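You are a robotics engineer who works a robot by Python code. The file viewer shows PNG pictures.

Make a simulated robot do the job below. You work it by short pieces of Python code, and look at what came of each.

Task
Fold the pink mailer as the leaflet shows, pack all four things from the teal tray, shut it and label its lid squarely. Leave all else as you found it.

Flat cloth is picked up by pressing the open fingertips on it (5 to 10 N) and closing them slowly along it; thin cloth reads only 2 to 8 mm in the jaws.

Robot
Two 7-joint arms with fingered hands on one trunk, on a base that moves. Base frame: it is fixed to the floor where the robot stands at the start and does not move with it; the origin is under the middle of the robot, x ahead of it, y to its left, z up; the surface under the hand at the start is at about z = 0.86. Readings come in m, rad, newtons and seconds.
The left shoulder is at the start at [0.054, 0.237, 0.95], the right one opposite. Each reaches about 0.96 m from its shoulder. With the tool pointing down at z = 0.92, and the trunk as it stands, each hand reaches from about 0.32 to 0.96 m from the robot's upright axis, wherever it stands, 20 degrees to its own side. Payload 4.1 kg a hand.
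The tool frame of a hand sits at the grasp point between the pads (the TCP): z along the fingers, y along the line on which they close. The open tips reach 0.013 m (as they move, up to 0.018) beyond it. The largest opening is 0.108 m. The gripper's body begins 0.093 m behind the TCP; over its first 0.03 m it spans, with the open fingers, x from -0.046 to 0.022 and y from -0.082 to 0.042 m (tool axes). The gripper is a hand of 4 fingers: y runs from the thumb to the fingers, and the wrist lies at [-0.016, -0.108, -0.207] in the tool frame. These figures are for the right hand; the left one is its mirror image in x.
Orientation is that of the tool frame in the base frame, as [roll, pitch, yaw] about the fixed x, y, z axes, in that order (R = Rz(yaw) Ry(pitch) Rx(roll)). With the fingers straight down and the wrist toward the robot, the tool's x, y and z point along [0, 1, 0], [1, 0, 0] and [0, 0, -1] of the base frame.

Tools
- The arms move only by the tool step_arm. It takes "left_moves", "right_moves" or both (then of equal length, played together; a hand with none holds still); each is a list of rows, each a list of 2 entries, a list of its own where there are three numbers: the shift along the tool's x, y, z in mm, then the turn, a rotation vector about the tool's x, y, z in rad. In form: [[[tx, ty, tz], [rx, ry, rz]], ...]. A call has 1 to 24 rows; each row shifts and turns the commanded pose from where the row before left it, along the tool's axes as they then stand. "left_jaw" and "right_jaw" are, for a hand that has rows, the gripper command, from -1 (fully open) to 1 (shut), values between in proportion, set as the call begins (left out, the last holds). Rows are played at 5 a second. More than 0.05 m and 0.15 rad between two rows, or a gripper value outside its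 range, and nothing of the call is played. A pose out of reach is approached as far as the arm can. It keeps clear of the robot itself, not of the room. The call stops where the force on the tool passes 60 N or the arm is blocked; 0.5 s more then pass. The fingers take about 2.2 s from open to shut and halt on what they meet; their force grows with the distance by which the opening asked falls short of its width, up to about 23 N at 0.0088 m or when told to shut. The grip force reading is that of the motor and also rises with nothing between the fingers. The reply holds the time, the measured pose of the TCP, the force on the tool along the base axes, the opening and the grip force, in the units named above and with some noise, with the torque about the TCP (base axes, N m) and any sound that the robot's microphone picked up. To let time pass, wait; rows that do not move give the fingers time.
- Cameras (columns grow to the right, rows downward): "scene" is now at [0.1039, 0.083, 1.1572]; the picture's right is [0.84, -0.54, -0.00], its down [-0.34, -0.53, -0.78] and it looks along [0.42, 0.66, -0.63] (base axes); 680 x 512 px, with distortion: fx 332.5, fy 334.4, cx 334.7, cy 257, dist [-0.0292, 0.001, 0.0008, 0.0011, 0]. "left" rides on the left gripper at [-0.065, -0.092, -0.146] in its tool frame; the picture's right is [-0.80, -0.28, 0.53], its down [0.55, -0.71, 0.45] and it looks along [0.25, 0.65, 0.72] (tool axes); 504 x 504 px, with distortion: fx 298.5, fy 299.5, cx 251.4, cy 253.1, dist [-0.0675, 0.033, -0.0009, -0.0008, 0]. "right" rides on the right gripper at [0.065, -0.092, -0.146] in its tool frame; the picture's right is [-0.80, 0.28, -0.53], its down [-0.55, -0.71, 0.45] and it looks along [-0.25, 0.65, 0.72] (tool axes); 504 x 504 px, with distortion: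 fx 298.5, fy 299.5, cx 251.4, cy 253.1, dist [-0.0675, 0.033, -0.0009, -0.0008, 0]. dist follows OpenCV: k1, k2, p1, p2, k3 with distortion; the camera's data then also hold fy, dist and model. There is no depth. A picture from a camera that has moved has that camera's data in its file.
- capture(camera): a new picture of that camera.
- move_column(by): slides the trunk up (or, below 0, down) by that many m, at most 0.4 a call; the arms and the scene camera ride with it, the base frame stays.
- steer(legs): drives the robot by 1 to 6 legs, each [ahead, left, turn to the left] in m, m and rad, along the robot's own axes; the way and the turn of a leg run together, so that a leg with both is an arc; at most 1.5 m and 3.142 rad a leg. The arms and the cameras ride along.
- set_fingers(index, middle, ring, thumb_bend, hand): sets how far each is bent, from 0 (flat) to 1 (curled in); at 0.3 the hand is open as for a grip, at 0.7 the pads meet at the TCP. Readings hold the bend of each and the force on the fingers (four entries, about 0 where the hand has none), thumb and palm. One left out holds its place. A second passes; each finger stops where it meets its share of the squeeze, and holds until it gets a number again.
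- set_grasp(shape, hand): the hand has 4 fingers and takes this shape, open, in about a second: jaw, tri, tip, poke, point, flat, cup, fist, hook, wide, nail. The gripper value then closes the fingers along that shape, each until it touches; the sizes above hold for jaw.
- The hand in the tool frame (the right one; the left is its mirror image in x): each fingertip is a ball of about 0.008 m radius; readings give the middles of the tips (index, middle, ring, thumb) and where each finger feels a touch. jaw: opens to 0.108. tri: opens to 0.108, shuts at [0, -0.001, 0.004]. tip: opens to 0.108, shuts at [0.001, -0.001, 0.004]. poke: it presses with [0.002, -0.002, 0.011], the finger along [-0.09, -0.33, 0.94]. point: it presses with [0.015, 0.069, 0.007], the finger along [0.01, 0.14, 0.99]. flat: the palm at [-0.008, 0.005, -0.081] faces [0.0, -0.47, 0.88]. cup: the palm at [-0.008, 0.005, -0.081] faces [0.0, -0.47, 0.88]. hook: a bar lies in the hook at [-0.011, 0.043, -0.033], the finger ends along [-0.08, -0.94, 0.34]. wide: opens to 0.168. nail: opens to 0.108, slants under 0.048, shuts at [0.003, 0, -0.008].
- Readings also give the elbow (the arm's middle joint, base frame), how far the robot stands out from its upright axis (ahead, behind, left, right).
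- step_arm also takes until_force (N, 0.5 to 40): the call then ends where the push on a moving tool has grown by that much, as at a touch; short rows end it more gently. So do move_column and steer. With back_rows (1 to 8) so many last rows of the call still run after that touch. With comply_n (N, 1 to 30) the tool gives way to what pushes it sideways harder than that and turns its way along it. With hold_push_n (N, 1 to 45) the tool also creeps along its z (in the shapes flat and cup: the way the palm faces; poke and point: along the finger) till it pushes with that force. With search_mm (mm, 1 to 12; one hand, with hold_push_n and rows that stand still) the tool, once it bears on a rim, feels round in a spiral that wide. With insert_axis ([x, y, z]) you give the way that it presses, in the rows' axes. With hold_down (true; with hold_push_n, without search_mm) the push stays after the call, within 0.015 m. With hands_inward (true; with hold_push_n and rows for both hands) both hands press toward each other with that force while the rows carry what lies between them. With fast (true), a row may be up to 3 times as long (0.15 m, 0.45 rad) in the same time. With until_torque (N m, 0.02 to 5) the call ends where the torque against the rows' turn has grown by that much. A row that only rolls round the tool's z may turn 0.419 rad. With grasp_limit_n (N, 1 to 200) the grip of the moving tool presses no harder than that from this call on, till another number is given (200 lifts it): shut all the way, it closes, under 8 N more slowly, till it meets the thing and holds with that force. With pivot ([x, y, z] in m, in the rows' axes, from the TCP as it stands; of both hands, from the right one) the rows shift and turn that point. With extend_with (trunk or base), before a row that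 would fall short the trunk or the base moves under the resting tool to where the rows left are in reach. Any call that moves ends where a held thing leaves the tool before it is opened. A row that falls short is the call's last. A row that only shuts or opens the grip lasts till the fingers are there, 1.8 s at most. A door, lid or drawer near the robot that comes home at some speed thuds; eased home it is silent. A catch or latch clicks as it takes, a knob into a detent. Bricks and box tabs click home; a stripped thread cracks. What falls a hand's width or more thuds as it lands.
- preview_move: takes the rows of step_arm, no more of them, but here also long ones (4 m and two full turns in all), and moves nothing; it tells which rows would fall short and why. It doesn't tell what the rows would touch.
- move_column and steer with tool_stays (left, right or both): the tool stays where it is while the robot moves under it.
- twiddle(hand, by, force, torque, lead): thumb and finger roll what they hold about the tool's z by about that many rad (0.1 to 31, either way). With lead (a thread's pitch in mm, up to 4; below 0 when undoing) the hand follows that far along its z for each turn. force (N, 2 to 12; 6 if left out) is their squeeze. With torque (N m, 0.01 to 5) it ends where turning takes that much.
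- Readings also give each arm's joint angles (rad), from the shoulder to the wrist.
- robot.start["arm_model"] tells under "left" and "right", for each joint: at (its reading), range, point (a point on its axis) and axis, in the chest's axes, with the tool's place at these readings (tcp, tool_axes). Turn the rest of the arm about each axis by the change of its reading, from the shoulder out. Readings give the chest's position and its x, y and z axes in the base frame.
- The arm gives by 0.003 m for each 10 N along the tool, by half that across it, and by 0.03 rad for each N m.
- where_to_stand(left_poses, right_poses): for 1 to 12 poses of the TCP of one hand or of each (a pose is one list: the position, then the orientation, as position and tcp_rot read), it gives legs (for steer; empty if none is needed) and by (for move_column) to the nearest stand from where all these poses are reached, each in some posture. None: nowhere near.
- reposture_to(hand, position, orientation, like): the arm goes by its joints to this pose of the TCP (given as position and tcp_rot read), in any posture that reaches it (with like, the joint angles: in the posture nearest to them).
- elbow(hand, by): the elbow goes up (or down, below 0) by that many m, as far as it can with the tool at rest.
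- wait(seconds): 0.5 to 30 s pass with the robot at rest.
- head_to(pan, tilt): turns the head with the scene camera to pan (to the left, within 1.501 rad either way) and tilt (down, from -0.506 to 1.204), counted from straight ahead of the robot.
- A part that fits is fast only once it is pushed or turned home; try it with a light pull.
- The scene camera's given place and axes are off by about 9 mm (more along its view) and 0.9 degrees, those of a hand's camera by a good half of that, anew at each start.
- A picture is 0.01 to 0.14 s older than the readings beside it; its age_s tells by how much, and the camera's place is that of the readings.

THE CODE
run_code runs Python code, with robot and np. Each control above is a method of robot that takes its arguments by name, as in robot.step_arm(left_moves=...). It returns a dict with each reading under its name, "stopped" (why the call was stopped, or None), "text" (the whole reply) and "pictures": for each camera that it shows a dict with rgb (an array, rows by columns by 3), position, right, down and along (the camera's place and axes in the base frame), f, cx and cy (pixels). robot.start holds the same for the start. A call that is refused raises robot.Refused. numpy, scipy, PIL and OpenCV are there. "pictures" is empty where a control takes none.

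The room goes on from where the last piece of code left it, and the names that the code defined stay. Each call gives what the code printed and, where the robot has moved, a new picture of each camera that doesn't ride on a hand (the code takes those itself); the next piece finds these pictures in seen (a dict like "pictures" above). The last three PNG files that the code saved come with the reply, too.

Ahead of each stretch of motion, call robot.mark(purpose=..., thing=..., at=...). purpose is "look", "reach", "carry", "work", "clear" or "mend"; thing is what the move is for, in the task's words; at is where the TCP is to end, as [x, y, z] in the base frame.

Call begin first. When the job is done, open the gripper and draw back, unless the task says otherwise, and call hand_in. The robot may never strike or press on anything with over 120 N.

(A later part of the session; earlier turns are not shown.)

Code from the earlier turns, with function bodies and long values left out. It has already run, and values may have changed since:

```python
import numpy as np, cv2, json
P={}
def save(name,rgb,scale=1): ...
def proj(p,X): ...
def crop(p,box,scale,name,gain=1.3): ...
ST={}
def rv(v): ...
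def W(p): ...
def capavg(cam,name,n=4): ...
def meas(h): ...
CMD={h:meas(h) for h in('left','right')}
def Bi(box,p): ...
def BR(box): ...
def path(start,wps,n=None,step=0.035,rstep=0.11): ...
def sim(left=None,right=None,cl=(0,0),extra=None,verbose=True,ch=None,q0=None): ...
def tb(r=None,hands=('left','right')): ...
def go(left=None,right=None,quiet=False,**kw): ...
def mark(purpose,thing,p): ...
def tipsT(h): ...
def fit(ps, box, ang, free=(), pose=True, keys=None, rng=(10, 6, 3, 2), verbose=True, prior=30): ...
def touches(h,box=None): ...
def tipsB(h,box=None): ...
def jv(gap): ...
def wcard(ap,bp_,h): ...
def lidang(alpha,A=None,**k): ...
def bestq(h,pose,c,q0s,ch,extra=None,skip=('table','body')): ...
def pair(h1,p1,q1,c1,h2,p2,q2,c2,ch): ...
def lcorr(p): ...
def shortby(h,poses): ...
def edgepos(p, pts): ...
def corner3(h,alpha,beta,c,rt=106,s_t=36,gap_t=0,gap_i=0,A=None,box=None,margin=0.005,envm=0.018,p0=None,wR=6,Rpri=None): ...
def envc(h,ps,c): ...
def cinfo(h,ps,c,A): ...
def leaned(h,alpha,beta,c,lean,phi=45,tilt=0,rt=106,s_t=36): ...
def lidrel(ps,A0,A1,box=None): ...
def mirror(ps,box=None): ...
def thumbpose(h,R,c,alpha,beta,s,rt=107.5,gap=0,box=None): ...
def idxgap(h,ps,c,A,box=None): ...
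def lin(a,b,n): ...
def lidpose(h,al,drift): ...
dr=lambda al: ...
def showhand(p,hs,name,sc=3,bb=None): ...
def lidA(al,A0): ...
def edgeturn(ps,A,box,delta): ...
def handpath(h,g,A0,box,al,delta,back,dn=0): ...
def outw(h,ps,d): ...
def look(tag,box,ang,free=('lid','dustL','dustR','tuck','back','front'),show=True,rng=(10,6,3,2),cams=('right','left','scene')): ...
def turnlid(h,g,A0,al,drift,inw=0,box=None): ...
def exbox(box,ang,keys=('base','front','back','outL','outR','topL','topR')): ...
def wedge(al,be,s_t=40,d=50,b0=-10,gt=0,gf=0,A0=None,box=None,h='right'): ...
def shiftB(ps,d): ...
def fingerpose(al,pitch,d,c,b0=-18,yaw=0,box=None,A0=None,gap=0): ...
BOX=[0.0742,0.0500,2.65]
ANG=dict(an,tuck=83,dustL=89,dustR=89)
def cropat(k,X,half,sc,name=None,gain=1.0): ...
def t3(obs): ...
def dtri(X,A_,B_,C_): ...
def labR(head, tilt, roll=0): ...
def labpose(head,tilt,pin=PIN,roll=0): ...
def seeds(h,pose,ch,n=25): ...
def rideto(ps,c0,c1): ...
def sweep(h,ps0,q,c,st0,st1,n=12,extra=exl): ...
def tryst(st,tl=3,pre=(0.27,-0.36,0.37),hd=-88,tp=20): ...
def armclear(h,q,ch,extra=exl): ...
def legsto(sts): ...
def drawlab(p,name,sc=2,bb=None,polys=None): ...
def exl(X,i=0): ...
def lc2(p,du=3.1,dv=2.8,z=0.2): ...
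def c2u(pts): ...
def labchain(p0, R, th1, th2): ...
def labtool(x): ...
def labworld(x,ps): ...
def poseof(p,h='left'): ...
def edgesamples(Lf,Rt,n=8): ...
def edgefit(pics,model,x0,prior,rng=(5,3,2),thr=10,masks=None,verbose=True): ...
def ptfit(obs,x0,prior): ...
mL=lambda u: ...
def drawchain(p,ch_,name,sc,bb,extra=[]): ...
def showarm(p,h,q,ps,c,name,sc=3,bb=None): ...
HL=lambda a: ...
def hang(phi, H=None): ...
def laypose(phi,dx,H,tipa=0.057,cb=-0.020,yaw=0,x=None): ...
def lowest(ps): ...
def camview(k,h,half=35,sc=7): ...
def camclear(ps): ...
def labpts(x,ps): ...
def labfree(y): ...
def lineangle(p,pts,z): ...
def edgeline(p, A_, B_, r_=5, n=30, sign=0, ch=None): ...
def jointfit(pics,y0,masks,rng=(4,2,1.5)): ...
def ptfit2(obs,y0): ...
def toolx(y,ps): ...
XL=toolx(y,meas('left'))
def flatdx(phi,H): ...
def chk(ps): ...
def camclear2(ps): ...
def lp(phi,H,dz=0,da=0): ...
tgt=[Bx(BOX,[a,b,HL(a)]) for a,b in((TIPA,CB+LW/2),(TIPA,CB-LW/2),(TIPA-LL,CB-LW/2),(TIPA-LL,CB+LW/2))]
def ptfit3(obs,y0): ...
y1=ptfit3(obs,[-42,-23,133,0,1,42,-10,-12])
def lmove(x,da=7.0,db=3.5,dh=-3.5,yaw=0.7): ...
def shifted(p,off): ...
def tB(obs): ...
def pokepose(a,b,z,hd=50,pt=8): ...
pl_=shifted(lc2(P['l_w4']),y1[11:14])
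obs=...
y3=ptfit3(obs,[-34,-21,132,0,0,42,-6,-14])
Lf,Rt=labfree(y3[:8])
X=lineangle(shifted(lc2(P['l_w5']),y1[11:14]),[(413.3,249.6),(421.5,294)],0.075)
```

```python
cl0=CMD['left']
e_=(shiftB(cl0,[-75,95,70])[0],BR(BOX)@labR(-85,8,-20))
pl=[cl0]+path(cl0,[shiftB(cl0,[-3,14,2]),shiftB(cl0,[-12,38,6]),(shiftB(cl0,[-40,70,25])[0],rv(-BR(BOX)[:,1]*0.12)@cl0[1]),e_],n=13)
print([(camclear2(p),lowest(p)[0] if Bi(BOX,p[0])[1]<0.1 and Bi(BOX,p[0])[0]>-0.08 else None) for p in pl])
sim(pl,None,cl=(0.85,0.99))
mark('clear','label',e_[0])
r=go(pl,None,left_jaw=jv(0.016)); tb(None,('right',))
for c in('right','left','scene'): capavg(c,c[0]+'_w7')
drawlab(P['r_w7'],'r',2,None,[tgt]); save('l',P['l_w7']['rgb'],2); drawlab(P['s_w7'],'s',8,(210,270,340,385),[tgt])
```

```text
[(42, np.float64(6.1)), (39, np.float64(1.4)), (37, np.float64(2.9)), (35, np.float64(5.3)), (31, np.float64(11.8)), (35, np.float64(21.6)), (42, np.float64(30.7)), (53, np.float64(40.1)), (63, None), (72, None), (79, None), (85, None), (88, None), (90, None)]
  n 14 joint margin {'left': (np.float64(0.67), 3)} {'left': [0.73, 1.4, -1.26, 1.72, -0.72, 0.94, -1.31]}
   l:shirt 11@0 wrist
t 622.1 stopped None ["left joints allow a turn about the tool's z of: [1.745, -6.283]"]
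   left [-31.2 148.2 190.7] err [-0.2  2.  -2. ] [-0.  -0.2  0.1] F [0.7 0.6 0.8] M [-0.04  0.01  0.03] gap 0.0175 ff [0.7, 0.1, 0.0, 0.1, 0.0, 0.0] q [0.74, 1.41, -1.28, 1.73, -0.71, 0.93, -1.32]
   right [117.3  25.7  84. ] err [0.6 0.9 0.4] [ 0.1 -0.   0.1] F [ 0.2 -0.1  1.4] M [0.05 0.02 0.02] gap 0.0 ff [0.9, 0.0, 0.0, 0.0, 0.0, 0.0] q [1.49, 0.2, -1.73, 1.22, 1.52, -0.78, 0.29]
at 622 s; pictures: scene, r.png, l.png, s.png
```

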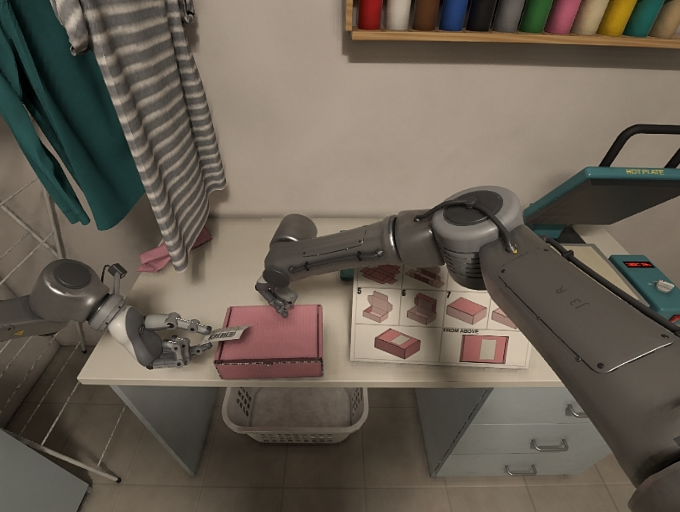

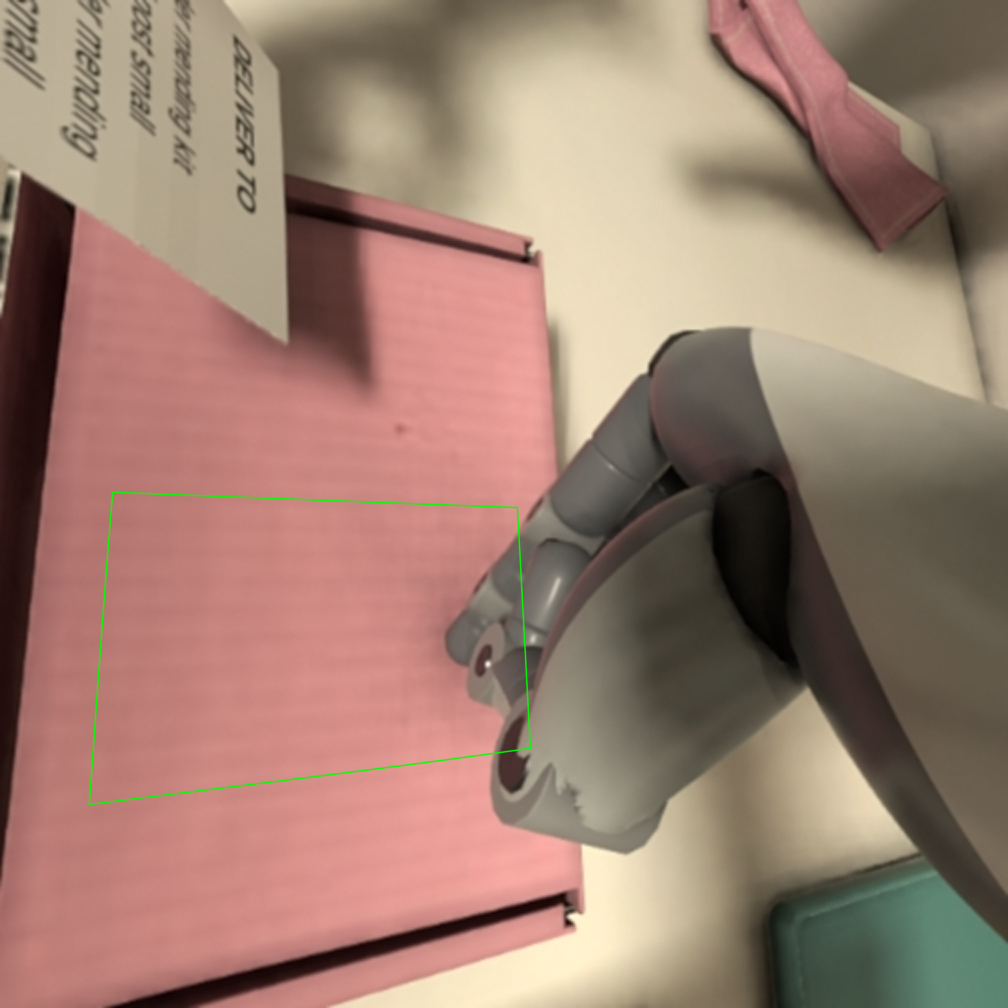

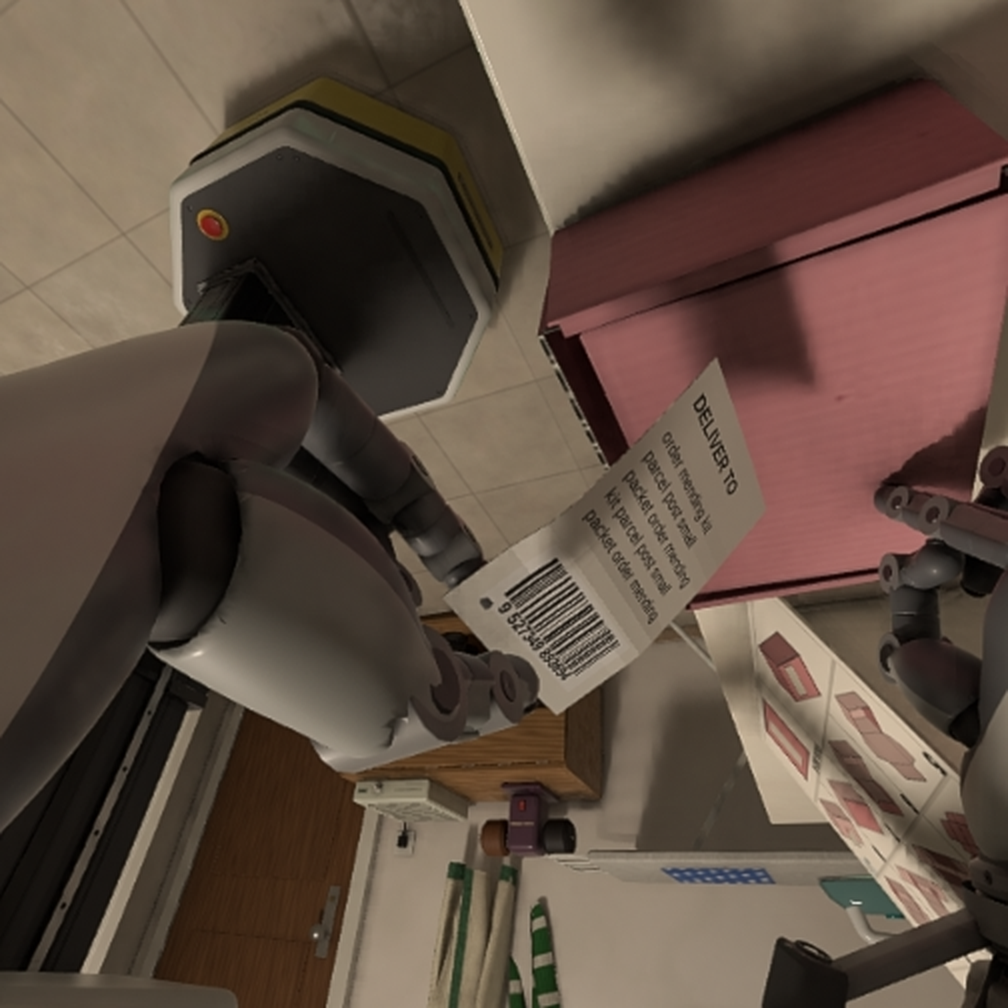

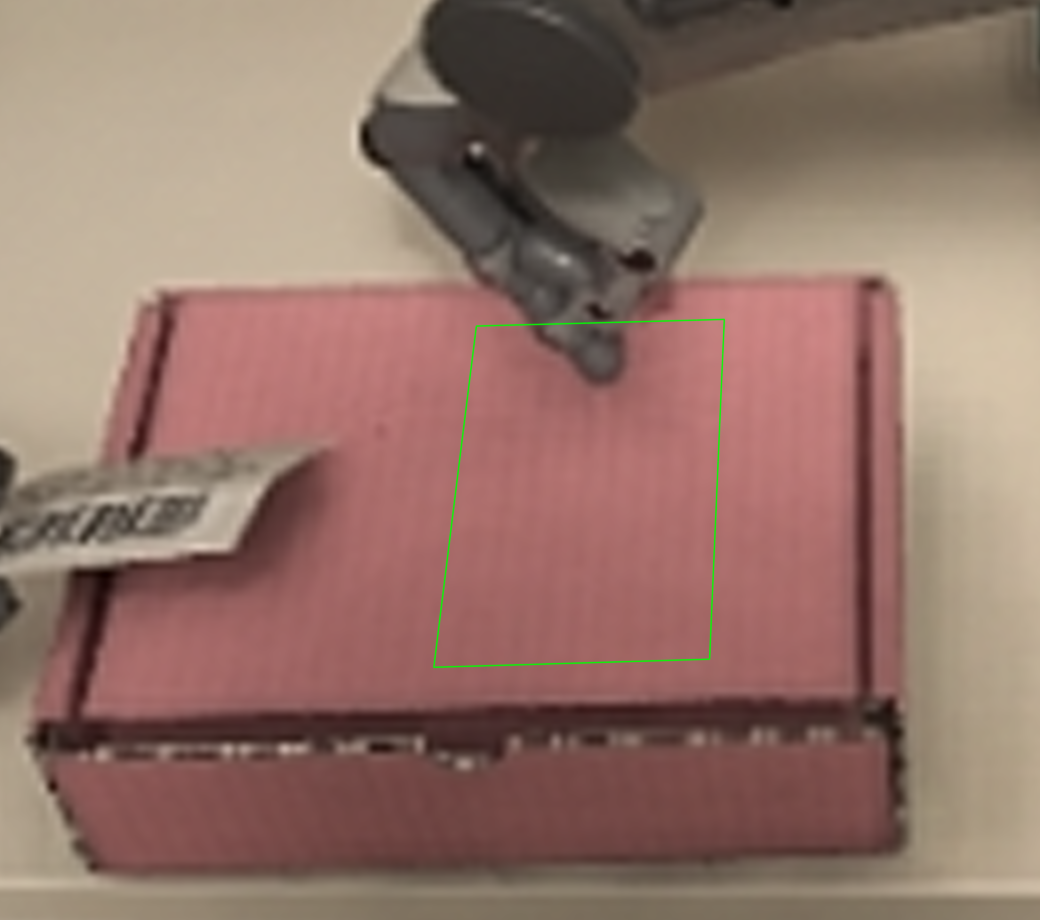

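```python
print(ST['left_touch'],(np.array(ST['left_fingertips'])*1000).round(1).tolist(),ST['left_bend'],ST['left_finger forces'],ST['left_grasp_force'])
print(r['text'][:200]); print([l for l in r['text'].split('\n') if 'heard' in l or 'sound' in l])
crop(P['l_w7'],(190,250,310,370),9,'a',1.7); crop(P['s_w7'],(150,305,260,380),11,'b',1.5); crop(P['l_w4'],(190,250,310,370),9,'c',1.7)
bx,an=fit([P['r_w7'],P['s_w7']],BOX,ANG,free=('lid','front','back'))
```

```text
[[-0.0014, 0.0089, 0.001], None, None, None] [[-1.0, 15.0, 3.7], [8.8, -3.5, -51.4], [27.7, -7.8, -60.3], [-0.2, -16.5, 3.5]] [0.64, 0.93, 0.95, 0.65] [0.7, 0.1, 0.0, 0.1, 0.0, 0.0] 0.2
time: 622.1
left_position: [0.1659, 0.2269, 1.0517]
left_tcp_rot: [-1.718, -0.343, -2.572]
left_force: [0.4, 0.8, 0.8]
left_ft_torque: [-0.04, -0.01, 0.03]
left_finger_gap: 0.0175
left_grasp_force: 0.
[]
fit box [0.0689, 0.0517, 2.2535] {'lid': np.float64(100.0), 'front': np.float64(85.6), 'back': np.float64(86.3)} n [72, 291] med 0.43 {'lid': 34, 'front': 51, 'back': 50}
at 622 s; pictures: a.png, b.png, c.png
```

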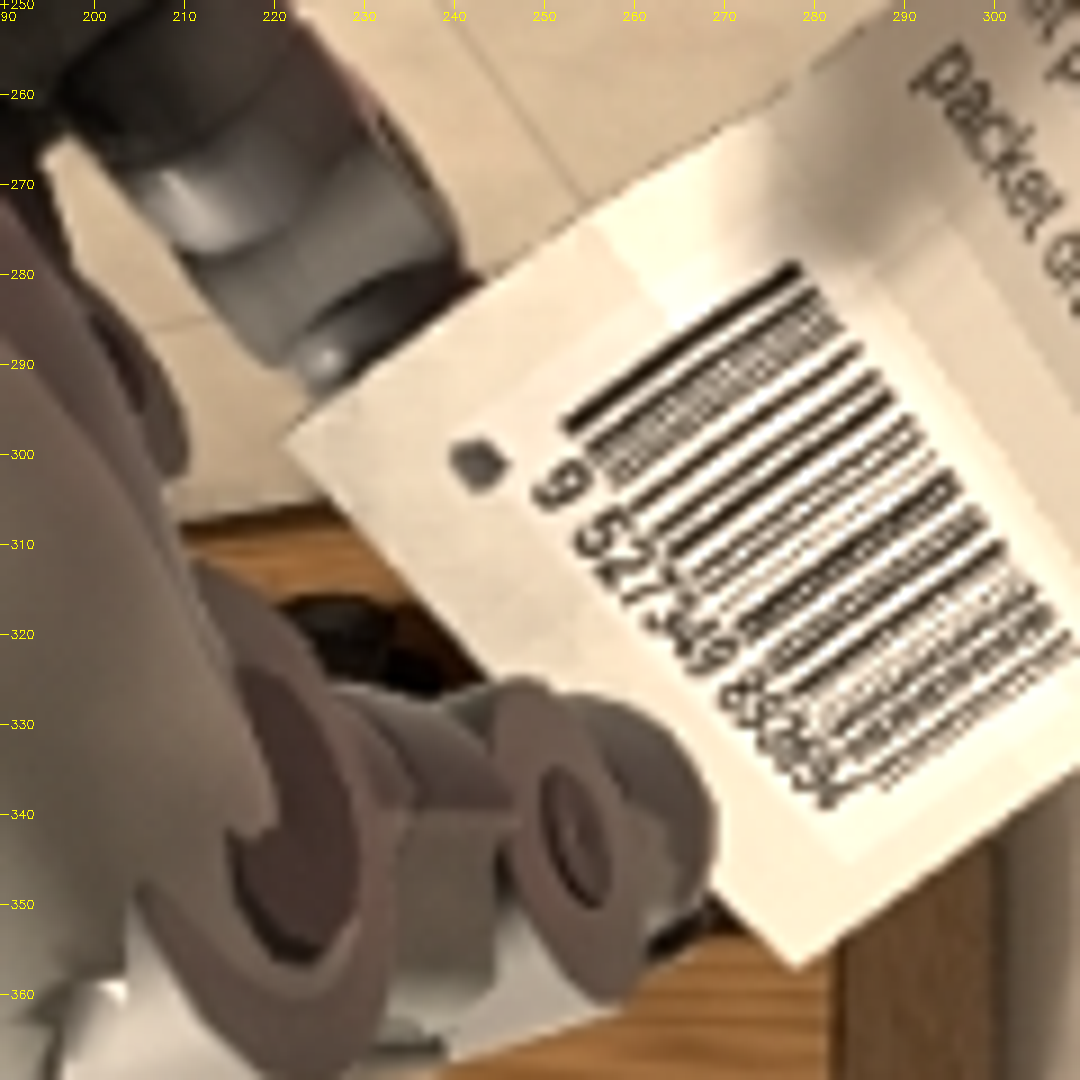

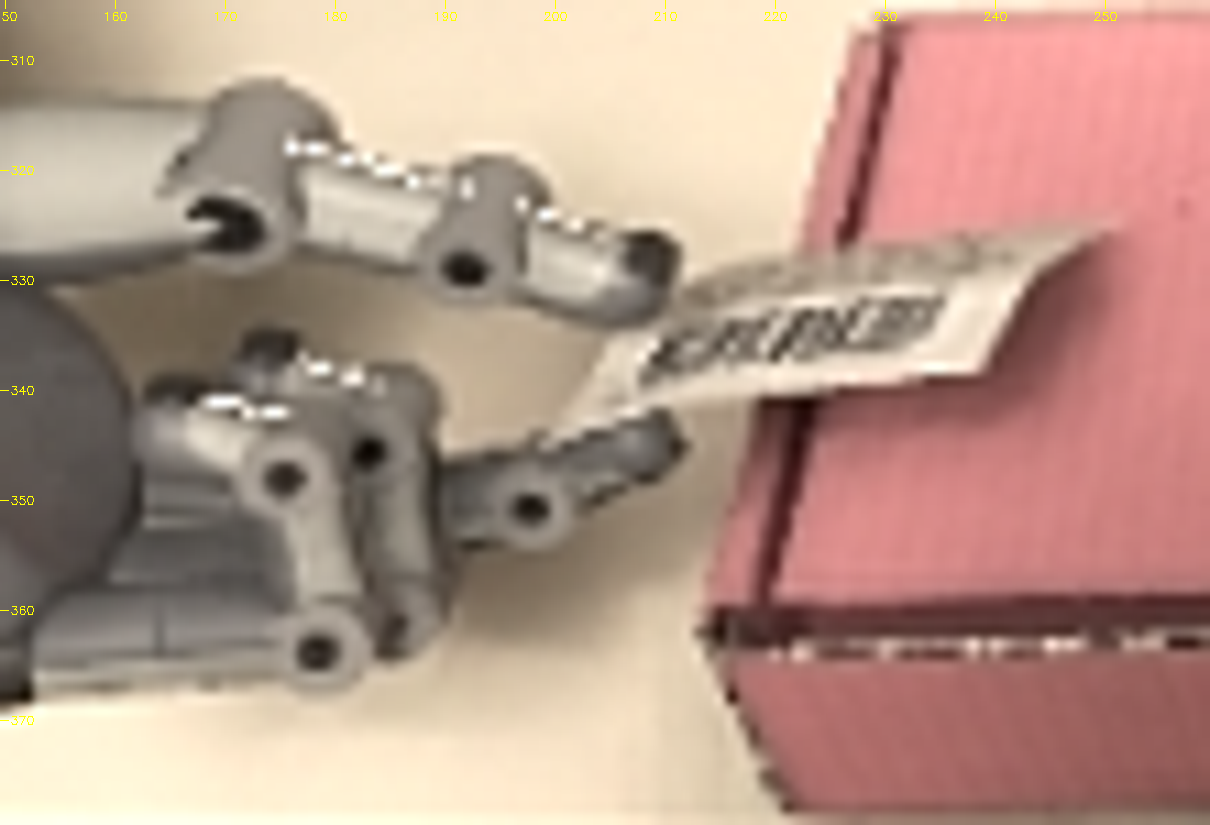

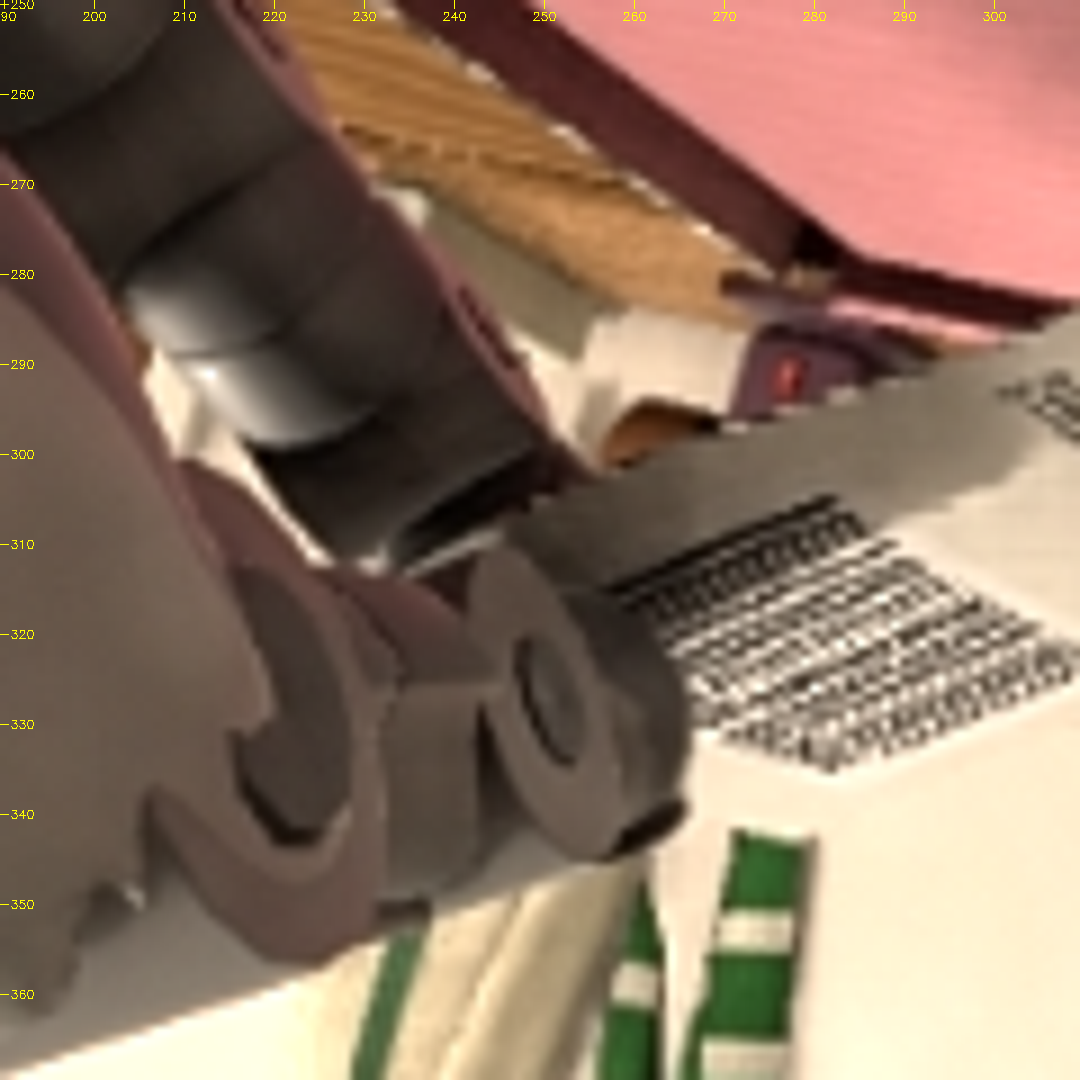

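```python
import inspect,time
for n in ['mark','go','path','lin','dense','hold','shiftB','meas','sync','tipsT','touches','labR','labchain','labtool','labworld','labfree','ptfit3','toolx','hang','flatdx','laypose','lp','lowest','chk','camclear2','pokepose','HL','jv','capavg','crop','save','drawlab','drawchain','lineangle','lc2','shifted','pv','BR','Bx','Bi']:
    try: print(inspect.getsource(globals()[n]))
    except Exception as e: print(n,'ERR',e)
print(BOX,bx,XL,y1)
```

```text
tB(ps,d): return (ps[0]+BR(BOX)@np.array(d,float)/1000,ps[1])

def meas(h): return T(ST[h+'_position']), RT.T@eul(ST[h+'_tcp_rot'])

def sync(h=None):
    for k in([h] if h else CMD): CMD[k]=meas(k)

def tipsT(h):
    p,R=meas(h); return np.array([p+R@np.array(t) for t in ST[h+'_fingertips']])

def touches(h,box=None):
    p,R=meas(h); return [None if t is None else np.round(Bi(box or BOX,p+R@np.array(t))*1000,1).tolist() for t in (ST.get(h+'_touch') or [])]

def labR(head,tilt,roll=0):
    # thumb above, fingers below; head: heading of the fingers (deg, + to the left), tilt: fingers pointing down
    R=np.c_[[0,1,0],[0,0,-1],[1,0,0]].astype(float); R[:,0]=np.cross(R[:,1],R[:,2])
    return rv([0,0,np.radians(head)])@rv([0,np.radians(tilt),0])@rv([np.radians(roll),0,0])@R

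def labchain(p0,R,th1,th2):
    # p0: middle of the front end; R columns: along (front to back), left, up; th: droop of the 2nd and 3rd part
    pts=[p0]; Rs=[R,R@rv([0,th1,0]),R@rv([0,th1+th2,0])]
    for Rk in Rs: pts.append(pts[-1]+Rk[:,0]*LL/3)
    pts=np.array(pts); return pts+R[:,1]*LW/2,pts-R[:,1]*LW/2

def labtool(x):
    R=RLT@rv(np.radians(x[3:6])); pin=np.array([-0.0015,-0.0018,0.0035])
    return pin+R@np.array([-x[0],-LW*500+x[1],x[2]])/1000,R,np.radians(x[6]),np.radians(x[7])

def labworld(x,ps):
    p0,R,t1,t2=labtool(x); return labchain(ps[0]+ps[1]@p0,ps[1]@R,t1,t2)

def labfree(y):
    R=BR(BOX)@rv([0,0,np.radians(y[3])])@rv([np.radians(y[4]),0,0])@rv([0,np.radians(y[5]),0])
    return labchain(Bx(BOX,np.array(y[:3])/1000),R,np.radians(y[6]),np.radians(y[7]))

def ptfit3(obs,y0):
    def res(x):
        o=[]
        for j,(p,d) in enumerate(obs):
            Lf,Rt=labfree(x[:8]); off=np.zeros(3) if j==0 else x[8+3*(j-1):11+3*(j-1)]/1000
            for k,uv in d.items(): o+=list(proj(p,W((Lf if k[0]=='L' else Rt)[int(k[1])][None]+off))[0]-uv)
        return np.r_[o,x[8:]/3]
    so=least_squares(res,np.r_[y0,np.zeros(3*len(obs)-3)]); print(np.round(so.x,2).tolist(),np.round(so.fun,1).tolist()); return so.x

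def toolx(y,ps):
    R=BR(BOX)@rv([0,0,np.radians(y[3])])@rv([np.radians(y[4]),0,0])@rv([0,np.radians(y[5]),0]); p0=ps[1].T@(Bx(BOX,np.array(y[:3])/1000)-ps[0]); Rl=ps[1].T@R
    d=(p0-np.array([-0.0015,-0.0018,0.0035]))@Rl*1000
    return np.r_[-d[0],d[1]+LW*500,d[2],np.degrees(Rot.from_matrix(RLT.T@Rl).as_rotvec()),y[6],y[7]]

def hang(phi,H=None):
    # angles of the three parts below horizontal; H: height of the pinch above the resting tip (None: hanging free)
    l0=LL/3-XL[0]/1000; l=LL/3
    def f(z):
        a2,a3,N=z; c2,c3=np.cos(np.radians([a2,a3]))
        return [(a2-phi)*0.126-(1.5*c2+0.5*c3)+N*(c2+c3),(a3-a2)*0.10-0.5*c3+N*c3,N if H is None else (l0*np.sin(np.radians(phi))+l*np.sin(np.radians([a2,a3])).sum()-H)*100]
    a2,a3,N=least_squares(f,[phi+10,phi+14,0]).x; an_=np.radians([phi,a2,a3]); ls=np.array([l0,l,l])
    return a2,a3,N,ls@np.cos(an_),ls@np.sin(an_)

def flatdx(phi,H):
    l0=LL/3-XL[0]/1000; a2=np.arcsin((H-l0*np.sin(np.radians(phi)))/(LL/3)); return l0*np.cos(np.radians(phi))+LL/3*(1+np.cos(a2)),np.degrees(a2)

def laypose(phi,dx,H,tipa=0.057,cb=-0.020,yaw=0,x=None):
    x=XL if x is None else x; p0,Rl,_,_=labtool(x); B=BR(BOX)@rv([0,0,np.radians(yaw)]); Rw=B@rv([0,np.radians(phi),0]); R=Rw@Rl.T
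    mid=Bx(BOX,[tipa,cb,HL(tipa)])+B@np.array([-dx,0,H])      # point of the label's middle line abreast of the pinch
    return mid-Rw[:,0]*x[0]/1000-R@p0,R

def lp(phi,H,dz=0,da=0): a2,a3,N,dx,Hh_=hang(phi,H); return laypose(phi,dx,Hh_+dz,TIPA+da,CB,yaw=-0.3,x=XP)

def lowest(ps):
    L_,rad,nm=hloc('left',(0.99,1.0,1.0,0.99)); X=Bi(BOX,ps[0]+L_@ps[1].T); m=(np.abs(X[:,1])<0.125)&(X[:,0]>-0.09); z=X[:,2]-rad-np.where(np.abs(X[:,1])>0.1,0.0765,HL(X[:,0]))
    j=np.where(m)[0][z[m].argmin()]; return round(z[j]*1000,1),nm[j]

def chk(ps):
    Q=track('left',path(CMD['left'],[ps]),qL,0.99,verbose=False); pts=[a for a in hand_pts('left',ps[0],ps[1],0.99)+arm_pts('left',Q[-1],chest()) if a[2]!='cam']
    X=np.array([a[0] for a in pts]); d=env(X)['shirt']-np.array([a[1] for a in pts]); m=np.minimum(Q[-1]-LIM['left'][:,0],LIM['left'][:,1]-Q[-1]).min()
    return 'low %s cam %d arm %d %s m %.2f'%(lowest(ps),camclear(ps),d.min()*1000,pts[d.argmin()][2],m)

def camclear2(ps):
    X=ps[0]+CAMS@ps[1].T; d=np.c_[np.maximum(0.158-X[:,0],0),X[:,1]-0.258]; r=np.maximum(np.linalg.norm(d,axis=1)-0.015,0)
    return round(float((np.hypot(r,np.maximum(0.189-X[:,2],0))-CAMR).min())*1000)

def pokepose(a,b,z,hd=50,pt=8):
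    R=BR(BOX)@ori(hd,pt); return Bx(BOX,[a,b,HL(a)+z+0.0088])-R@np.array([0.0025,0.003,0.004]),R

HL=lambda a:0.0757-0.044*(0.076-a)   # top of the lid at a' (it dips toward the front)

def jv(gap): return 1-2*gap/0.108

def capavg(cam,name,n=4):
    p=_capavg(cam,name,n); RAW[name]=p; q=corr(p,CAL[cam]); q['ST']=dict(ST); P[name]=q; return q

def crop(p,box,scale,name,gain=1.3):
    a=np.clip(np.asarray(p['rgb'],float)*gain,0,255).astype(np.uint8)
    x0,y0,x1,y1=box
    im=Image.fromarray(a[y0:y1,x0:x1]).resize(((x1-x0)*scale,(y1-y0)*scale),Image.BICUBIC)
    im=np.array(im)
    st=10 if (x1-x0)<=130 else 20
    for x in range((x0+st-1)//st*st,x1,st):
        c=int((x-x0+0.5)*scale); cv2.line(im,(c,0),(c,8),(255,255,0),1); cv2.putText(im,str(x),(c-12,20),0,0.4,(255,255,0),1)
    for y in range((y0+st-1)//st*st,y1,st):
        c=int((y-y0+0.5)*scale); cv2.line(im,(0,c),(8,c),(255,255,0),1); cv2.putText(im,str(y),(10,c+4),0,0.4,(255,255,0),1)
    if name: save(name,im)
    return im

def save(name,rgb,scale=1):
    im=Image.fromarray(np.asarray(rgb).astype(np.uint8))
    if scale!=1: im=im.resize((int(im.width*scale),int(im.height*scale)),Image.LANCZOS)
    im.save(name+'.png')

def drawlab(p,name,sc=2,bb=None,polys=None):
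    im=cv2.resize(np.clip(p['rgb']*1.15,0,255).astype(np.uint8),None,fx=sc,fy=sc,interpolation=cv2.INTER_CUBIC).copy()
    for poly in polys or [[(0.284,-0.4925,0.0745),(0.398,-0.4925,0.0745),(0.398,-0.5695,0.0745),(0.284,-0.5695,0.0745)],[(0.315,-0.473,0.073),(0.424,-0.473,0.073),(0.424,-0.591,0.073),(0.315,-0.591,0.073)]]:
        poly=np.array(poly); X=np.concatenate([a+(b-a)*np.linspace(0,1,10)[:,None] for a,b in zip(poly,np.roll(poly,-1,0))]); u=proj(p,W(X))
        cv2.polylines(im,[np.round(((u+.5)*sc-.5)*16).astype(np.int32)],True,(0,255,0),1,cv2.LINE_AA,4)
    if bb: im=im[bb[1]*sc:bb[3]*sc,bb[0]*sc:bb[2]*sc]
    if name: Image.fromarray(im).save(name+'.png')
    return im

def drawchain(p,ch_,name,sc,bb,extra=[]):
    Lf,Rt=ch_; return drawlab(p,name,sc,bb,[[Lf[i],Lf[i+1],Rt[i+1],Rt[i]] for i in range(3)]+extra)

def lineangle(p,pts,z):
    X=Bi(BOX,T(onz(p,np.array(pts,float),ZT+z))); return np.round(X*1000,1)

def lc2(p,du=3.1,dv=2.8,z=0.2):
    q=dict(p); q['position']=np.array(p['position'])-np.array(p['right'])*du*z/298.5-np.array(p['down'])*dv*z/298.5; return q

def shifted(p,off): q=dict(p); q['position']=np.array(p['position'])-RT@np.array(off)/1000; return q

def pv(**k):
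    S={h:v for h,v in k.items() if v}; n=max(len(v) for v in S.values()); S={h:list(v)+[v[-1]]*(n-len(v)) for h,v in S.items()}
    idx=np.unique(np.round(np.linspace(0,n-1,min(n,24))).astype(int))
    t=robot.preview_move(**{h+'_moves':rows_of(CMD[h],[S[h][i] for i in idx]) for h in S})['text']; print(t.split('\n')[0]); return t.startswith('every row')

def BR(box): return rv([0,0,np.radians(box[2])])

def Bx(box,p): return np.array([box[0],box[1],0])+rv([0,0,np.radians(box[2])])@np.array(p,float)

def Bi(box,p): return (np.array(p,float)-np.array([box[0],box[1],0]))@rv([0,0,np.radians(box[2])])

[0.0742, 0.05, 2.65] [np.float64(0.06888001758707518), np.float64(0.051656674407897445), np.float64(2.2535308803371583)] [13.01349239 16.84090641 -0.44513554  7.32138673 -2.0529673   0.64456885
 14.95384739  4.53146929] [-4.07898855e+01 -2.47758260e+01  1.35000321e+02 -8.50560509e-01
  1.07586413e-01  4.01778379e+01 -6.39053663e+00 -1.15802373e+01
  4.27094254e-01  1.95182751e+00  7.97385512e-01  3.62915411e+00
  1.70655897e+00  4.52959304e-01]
at 622 s; pictures: none, as the robot has not moved
```

```python
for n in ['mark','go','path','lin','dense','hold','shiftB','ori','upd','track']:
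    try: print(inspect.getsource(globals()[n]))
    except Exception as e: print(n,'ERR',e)
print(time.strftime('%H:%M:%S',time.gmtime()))
for c,n in(('left','l_x0'),('right','r_x0'),('scene','s_x0')): capavg(c,n); save(n,np.clip(P[n]['rgb']*1.15,0,255),2)
print(ST['text'])
```

```text
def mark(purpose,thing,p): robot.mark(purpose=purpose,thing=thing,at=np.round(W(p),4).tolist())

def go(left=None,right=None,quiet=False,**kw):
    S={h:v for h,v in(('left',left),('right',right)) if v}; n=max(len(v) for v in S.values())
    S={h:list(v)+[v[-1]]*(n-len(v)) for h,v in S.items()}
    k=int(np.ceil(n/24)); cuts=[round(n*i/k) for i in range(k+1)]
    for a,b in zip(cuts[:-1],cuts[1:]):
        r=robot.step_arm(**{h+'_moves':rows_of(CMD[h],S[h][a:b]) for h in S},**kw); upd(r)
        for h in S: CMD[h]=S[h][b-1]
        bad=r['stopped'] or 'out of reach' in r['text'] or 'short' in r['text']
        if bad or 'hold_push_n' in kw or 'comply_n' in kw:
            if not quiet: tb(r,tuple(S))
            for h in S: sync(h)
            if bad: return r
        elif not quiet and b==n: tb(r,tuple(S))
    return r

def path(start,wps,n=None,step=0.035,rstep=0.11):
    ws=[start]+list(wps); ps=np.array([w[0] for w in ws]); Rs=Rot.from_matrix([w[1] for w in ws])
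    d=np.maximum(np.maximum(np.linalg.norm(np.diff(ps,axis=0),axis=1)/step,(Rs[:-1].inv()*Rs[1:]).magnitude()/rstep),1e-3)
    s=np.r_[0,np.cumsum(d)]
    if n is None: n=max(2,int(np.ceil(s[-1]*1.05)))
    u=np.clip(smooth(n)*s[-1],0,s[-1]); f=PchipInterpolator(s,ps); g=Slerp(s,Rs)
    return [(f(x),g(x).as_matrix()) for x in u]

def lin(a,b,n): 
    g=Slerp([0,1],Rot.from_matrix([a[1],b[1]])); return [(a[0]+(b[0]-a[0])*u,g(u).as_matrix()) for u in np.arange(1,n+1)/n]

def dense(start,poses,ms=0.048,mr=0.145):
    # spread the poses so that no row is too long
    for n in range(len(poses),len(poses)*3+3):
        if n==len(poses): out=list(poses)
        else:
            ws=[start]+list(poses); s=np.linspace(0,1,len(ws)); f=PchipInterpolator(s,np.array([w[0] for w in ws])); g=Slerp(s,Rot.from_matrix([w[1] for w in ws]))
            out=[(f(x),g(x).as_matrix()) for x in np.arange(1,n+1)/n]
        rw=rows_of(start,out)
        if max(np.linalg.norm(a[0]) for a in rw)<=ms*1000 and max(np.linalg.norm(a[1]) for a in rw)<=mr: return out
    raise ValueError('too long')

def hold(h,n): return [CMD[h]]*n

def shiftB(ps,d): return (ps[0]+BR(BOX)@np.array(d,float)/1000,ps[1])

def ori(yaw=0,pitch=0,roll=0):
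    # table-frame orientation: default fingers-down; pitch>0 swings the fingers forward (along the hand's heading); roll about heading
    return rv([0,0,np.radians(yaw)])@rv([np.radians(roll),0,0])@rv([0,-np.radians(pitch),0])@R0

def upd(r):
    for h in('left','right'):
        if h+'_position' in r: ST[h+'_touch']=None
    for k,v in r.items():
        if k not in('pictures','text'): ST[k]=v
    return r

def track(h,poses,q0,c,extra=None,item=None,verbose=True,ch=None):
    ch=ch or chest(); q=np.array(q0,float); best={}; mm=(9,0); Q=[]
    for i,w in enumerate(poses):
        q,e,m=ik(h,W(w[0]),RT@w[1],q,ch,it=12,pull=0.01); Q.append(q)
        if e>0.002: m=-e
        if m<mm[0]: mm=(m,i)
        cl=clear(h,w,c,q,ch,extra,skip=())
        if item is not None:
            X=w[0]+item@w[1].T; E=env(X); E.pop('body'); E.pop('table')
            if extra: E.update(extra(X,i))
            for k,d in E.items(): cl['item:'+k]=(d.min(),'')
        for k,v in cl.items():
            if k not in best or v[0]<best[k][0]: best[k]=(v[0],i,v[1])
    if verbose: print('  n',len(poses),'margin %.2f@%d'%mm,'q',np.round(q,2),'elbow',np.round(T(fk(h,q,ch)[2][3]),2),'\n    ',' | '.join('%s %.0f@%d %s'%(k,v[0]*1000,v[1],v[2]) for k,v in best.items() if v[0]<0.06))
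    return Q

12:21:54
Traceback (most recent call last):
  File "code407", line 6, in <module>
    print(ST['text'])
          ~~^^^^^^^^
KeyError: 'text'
at 622 s; pictures: l_x0.png, r_x0.png, s_x0.png
```

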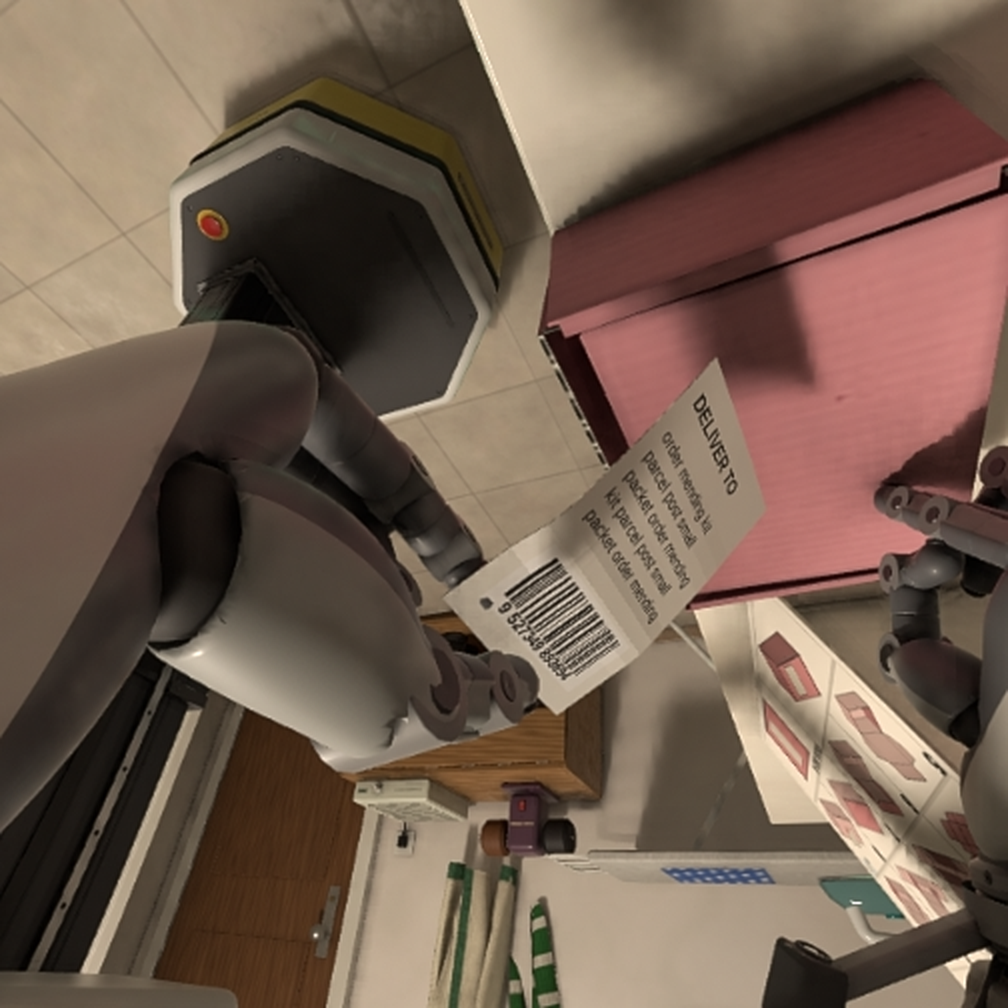

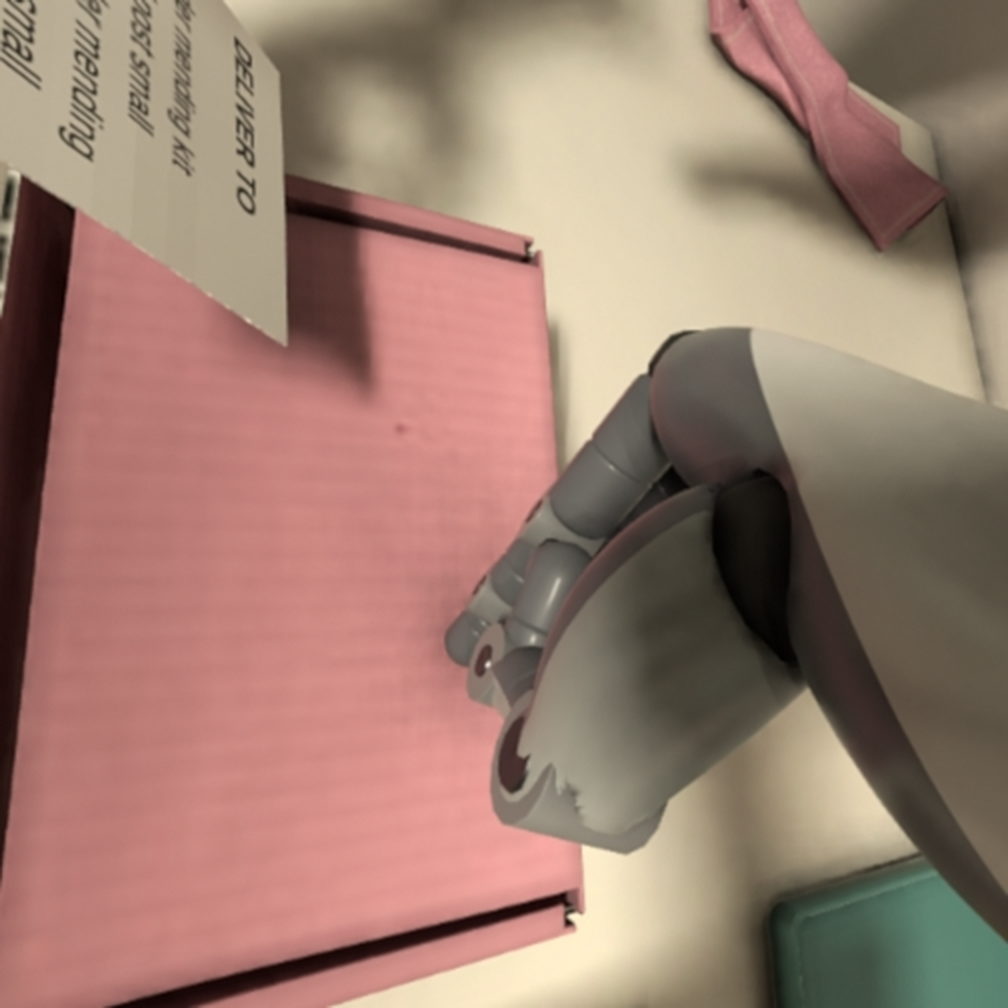

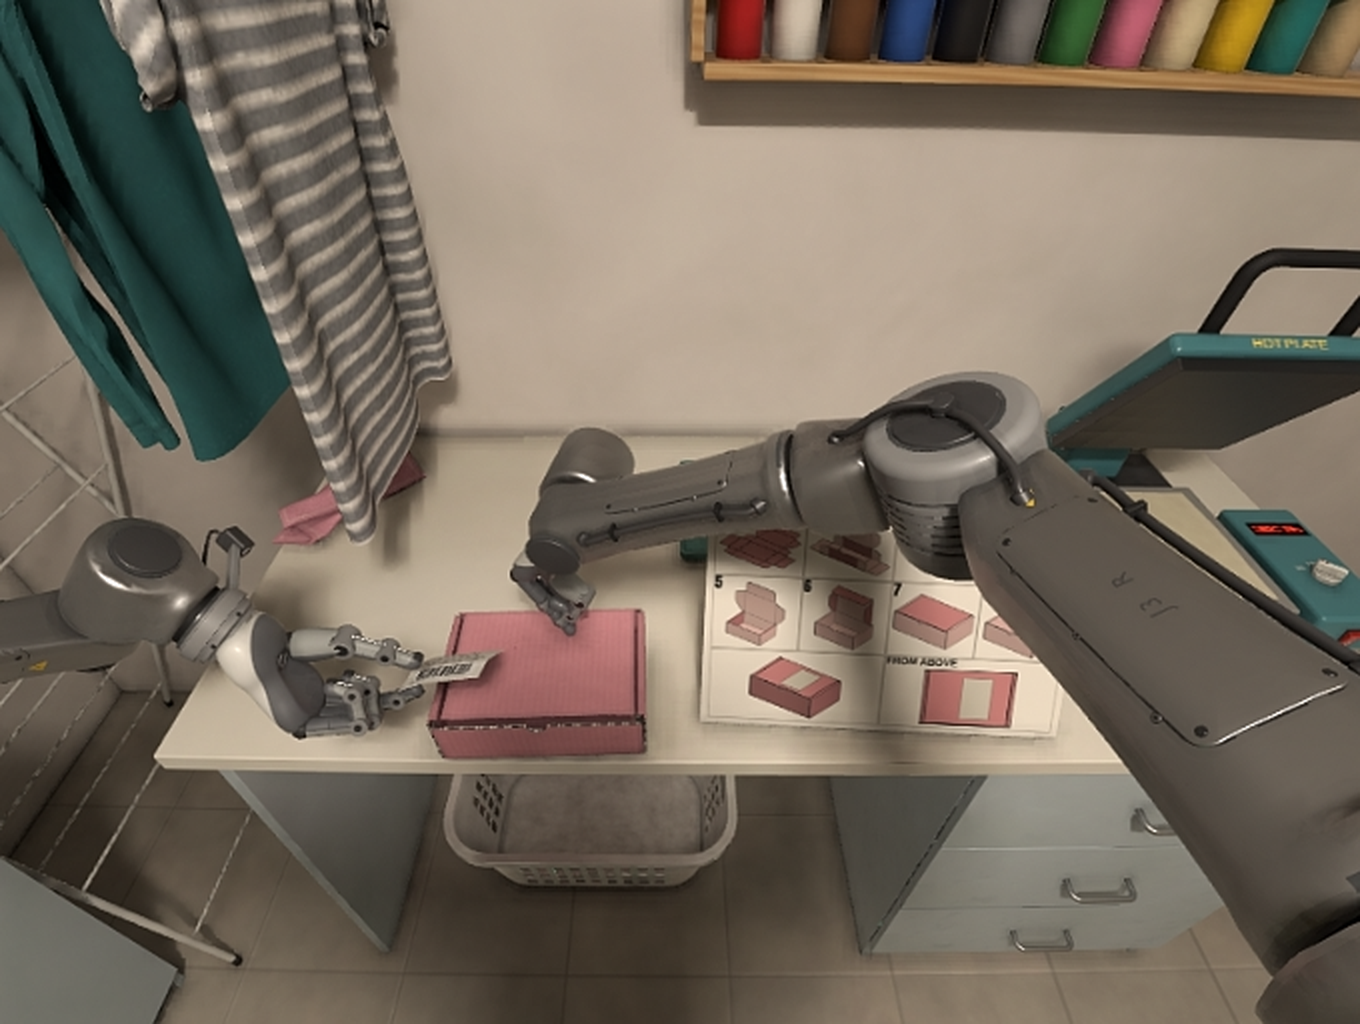

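```python
crop(P['l_x0'],(195,255,315,375),8,'a')
crop(P['s_x0'],(160,305,270,375),10,'b')
print({k:(np.round(v,4).tolist() if isinstance(v,(list,np.ndarray)) and None not in list(v) else v) for k,v in ST.items() if k.startswith('left')})
pl=shifted(lc2(P['l_x0']),y1[11:14])
print(proj(pl,W(tipsT('left'))))
```

```text
{'left_position': [0.1659, 0.2269, 1.0517], 'left_tcp_rot': [-1.718, -0.343, -2.572], 'left_force': [0.4, 0.8, 0.8], 'left_ft_torque': [-0.04, -0.01, 0.03], 'left_finger_gap': 0.0175, 'left_grasp_force': 0.2, 'left_shape': 'tip', 'left_bend': [0.64, 0.93, 0.95, 0.65], 'left_finger forces': [0.7, 0.1, 0.0, 0.1, 0.0, 0.0], 'left_fingertips': [[-0.001, 0.015, 0.0037], [0.0088, -0.0035, -0.0514], [0.0277, -0.0078, -0.0603], [-0.0002, -0.0165, 0.0035]], 'left_joint angles': [0.738, 1.412, -1.276, 1.731, -0.71, 0.927, -1.319], 'left_elbow': [-0.2152, 0.4476, 1.3232], 'left hand out of reach, approached as far as the arm can': "row 2 (row 2: the arm would meet the robot's body; short by 0.0 m and 0.0 rad)", "left joints allow a turn about the tool's z of": [1.745, -6.283], 'left_touch': [[-0.0014, 0.0089, 0.001], None, None, None], 'left_mean force': [0.54, 0.39, -1.02]}
[[242.77086922 291.63147532]
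 [171.58583265 291.20541989]
 [128.15767403 312.92940064]
 [256.30567604 336.51752275]]
at 622 s; pictures: a.png, b.png
```

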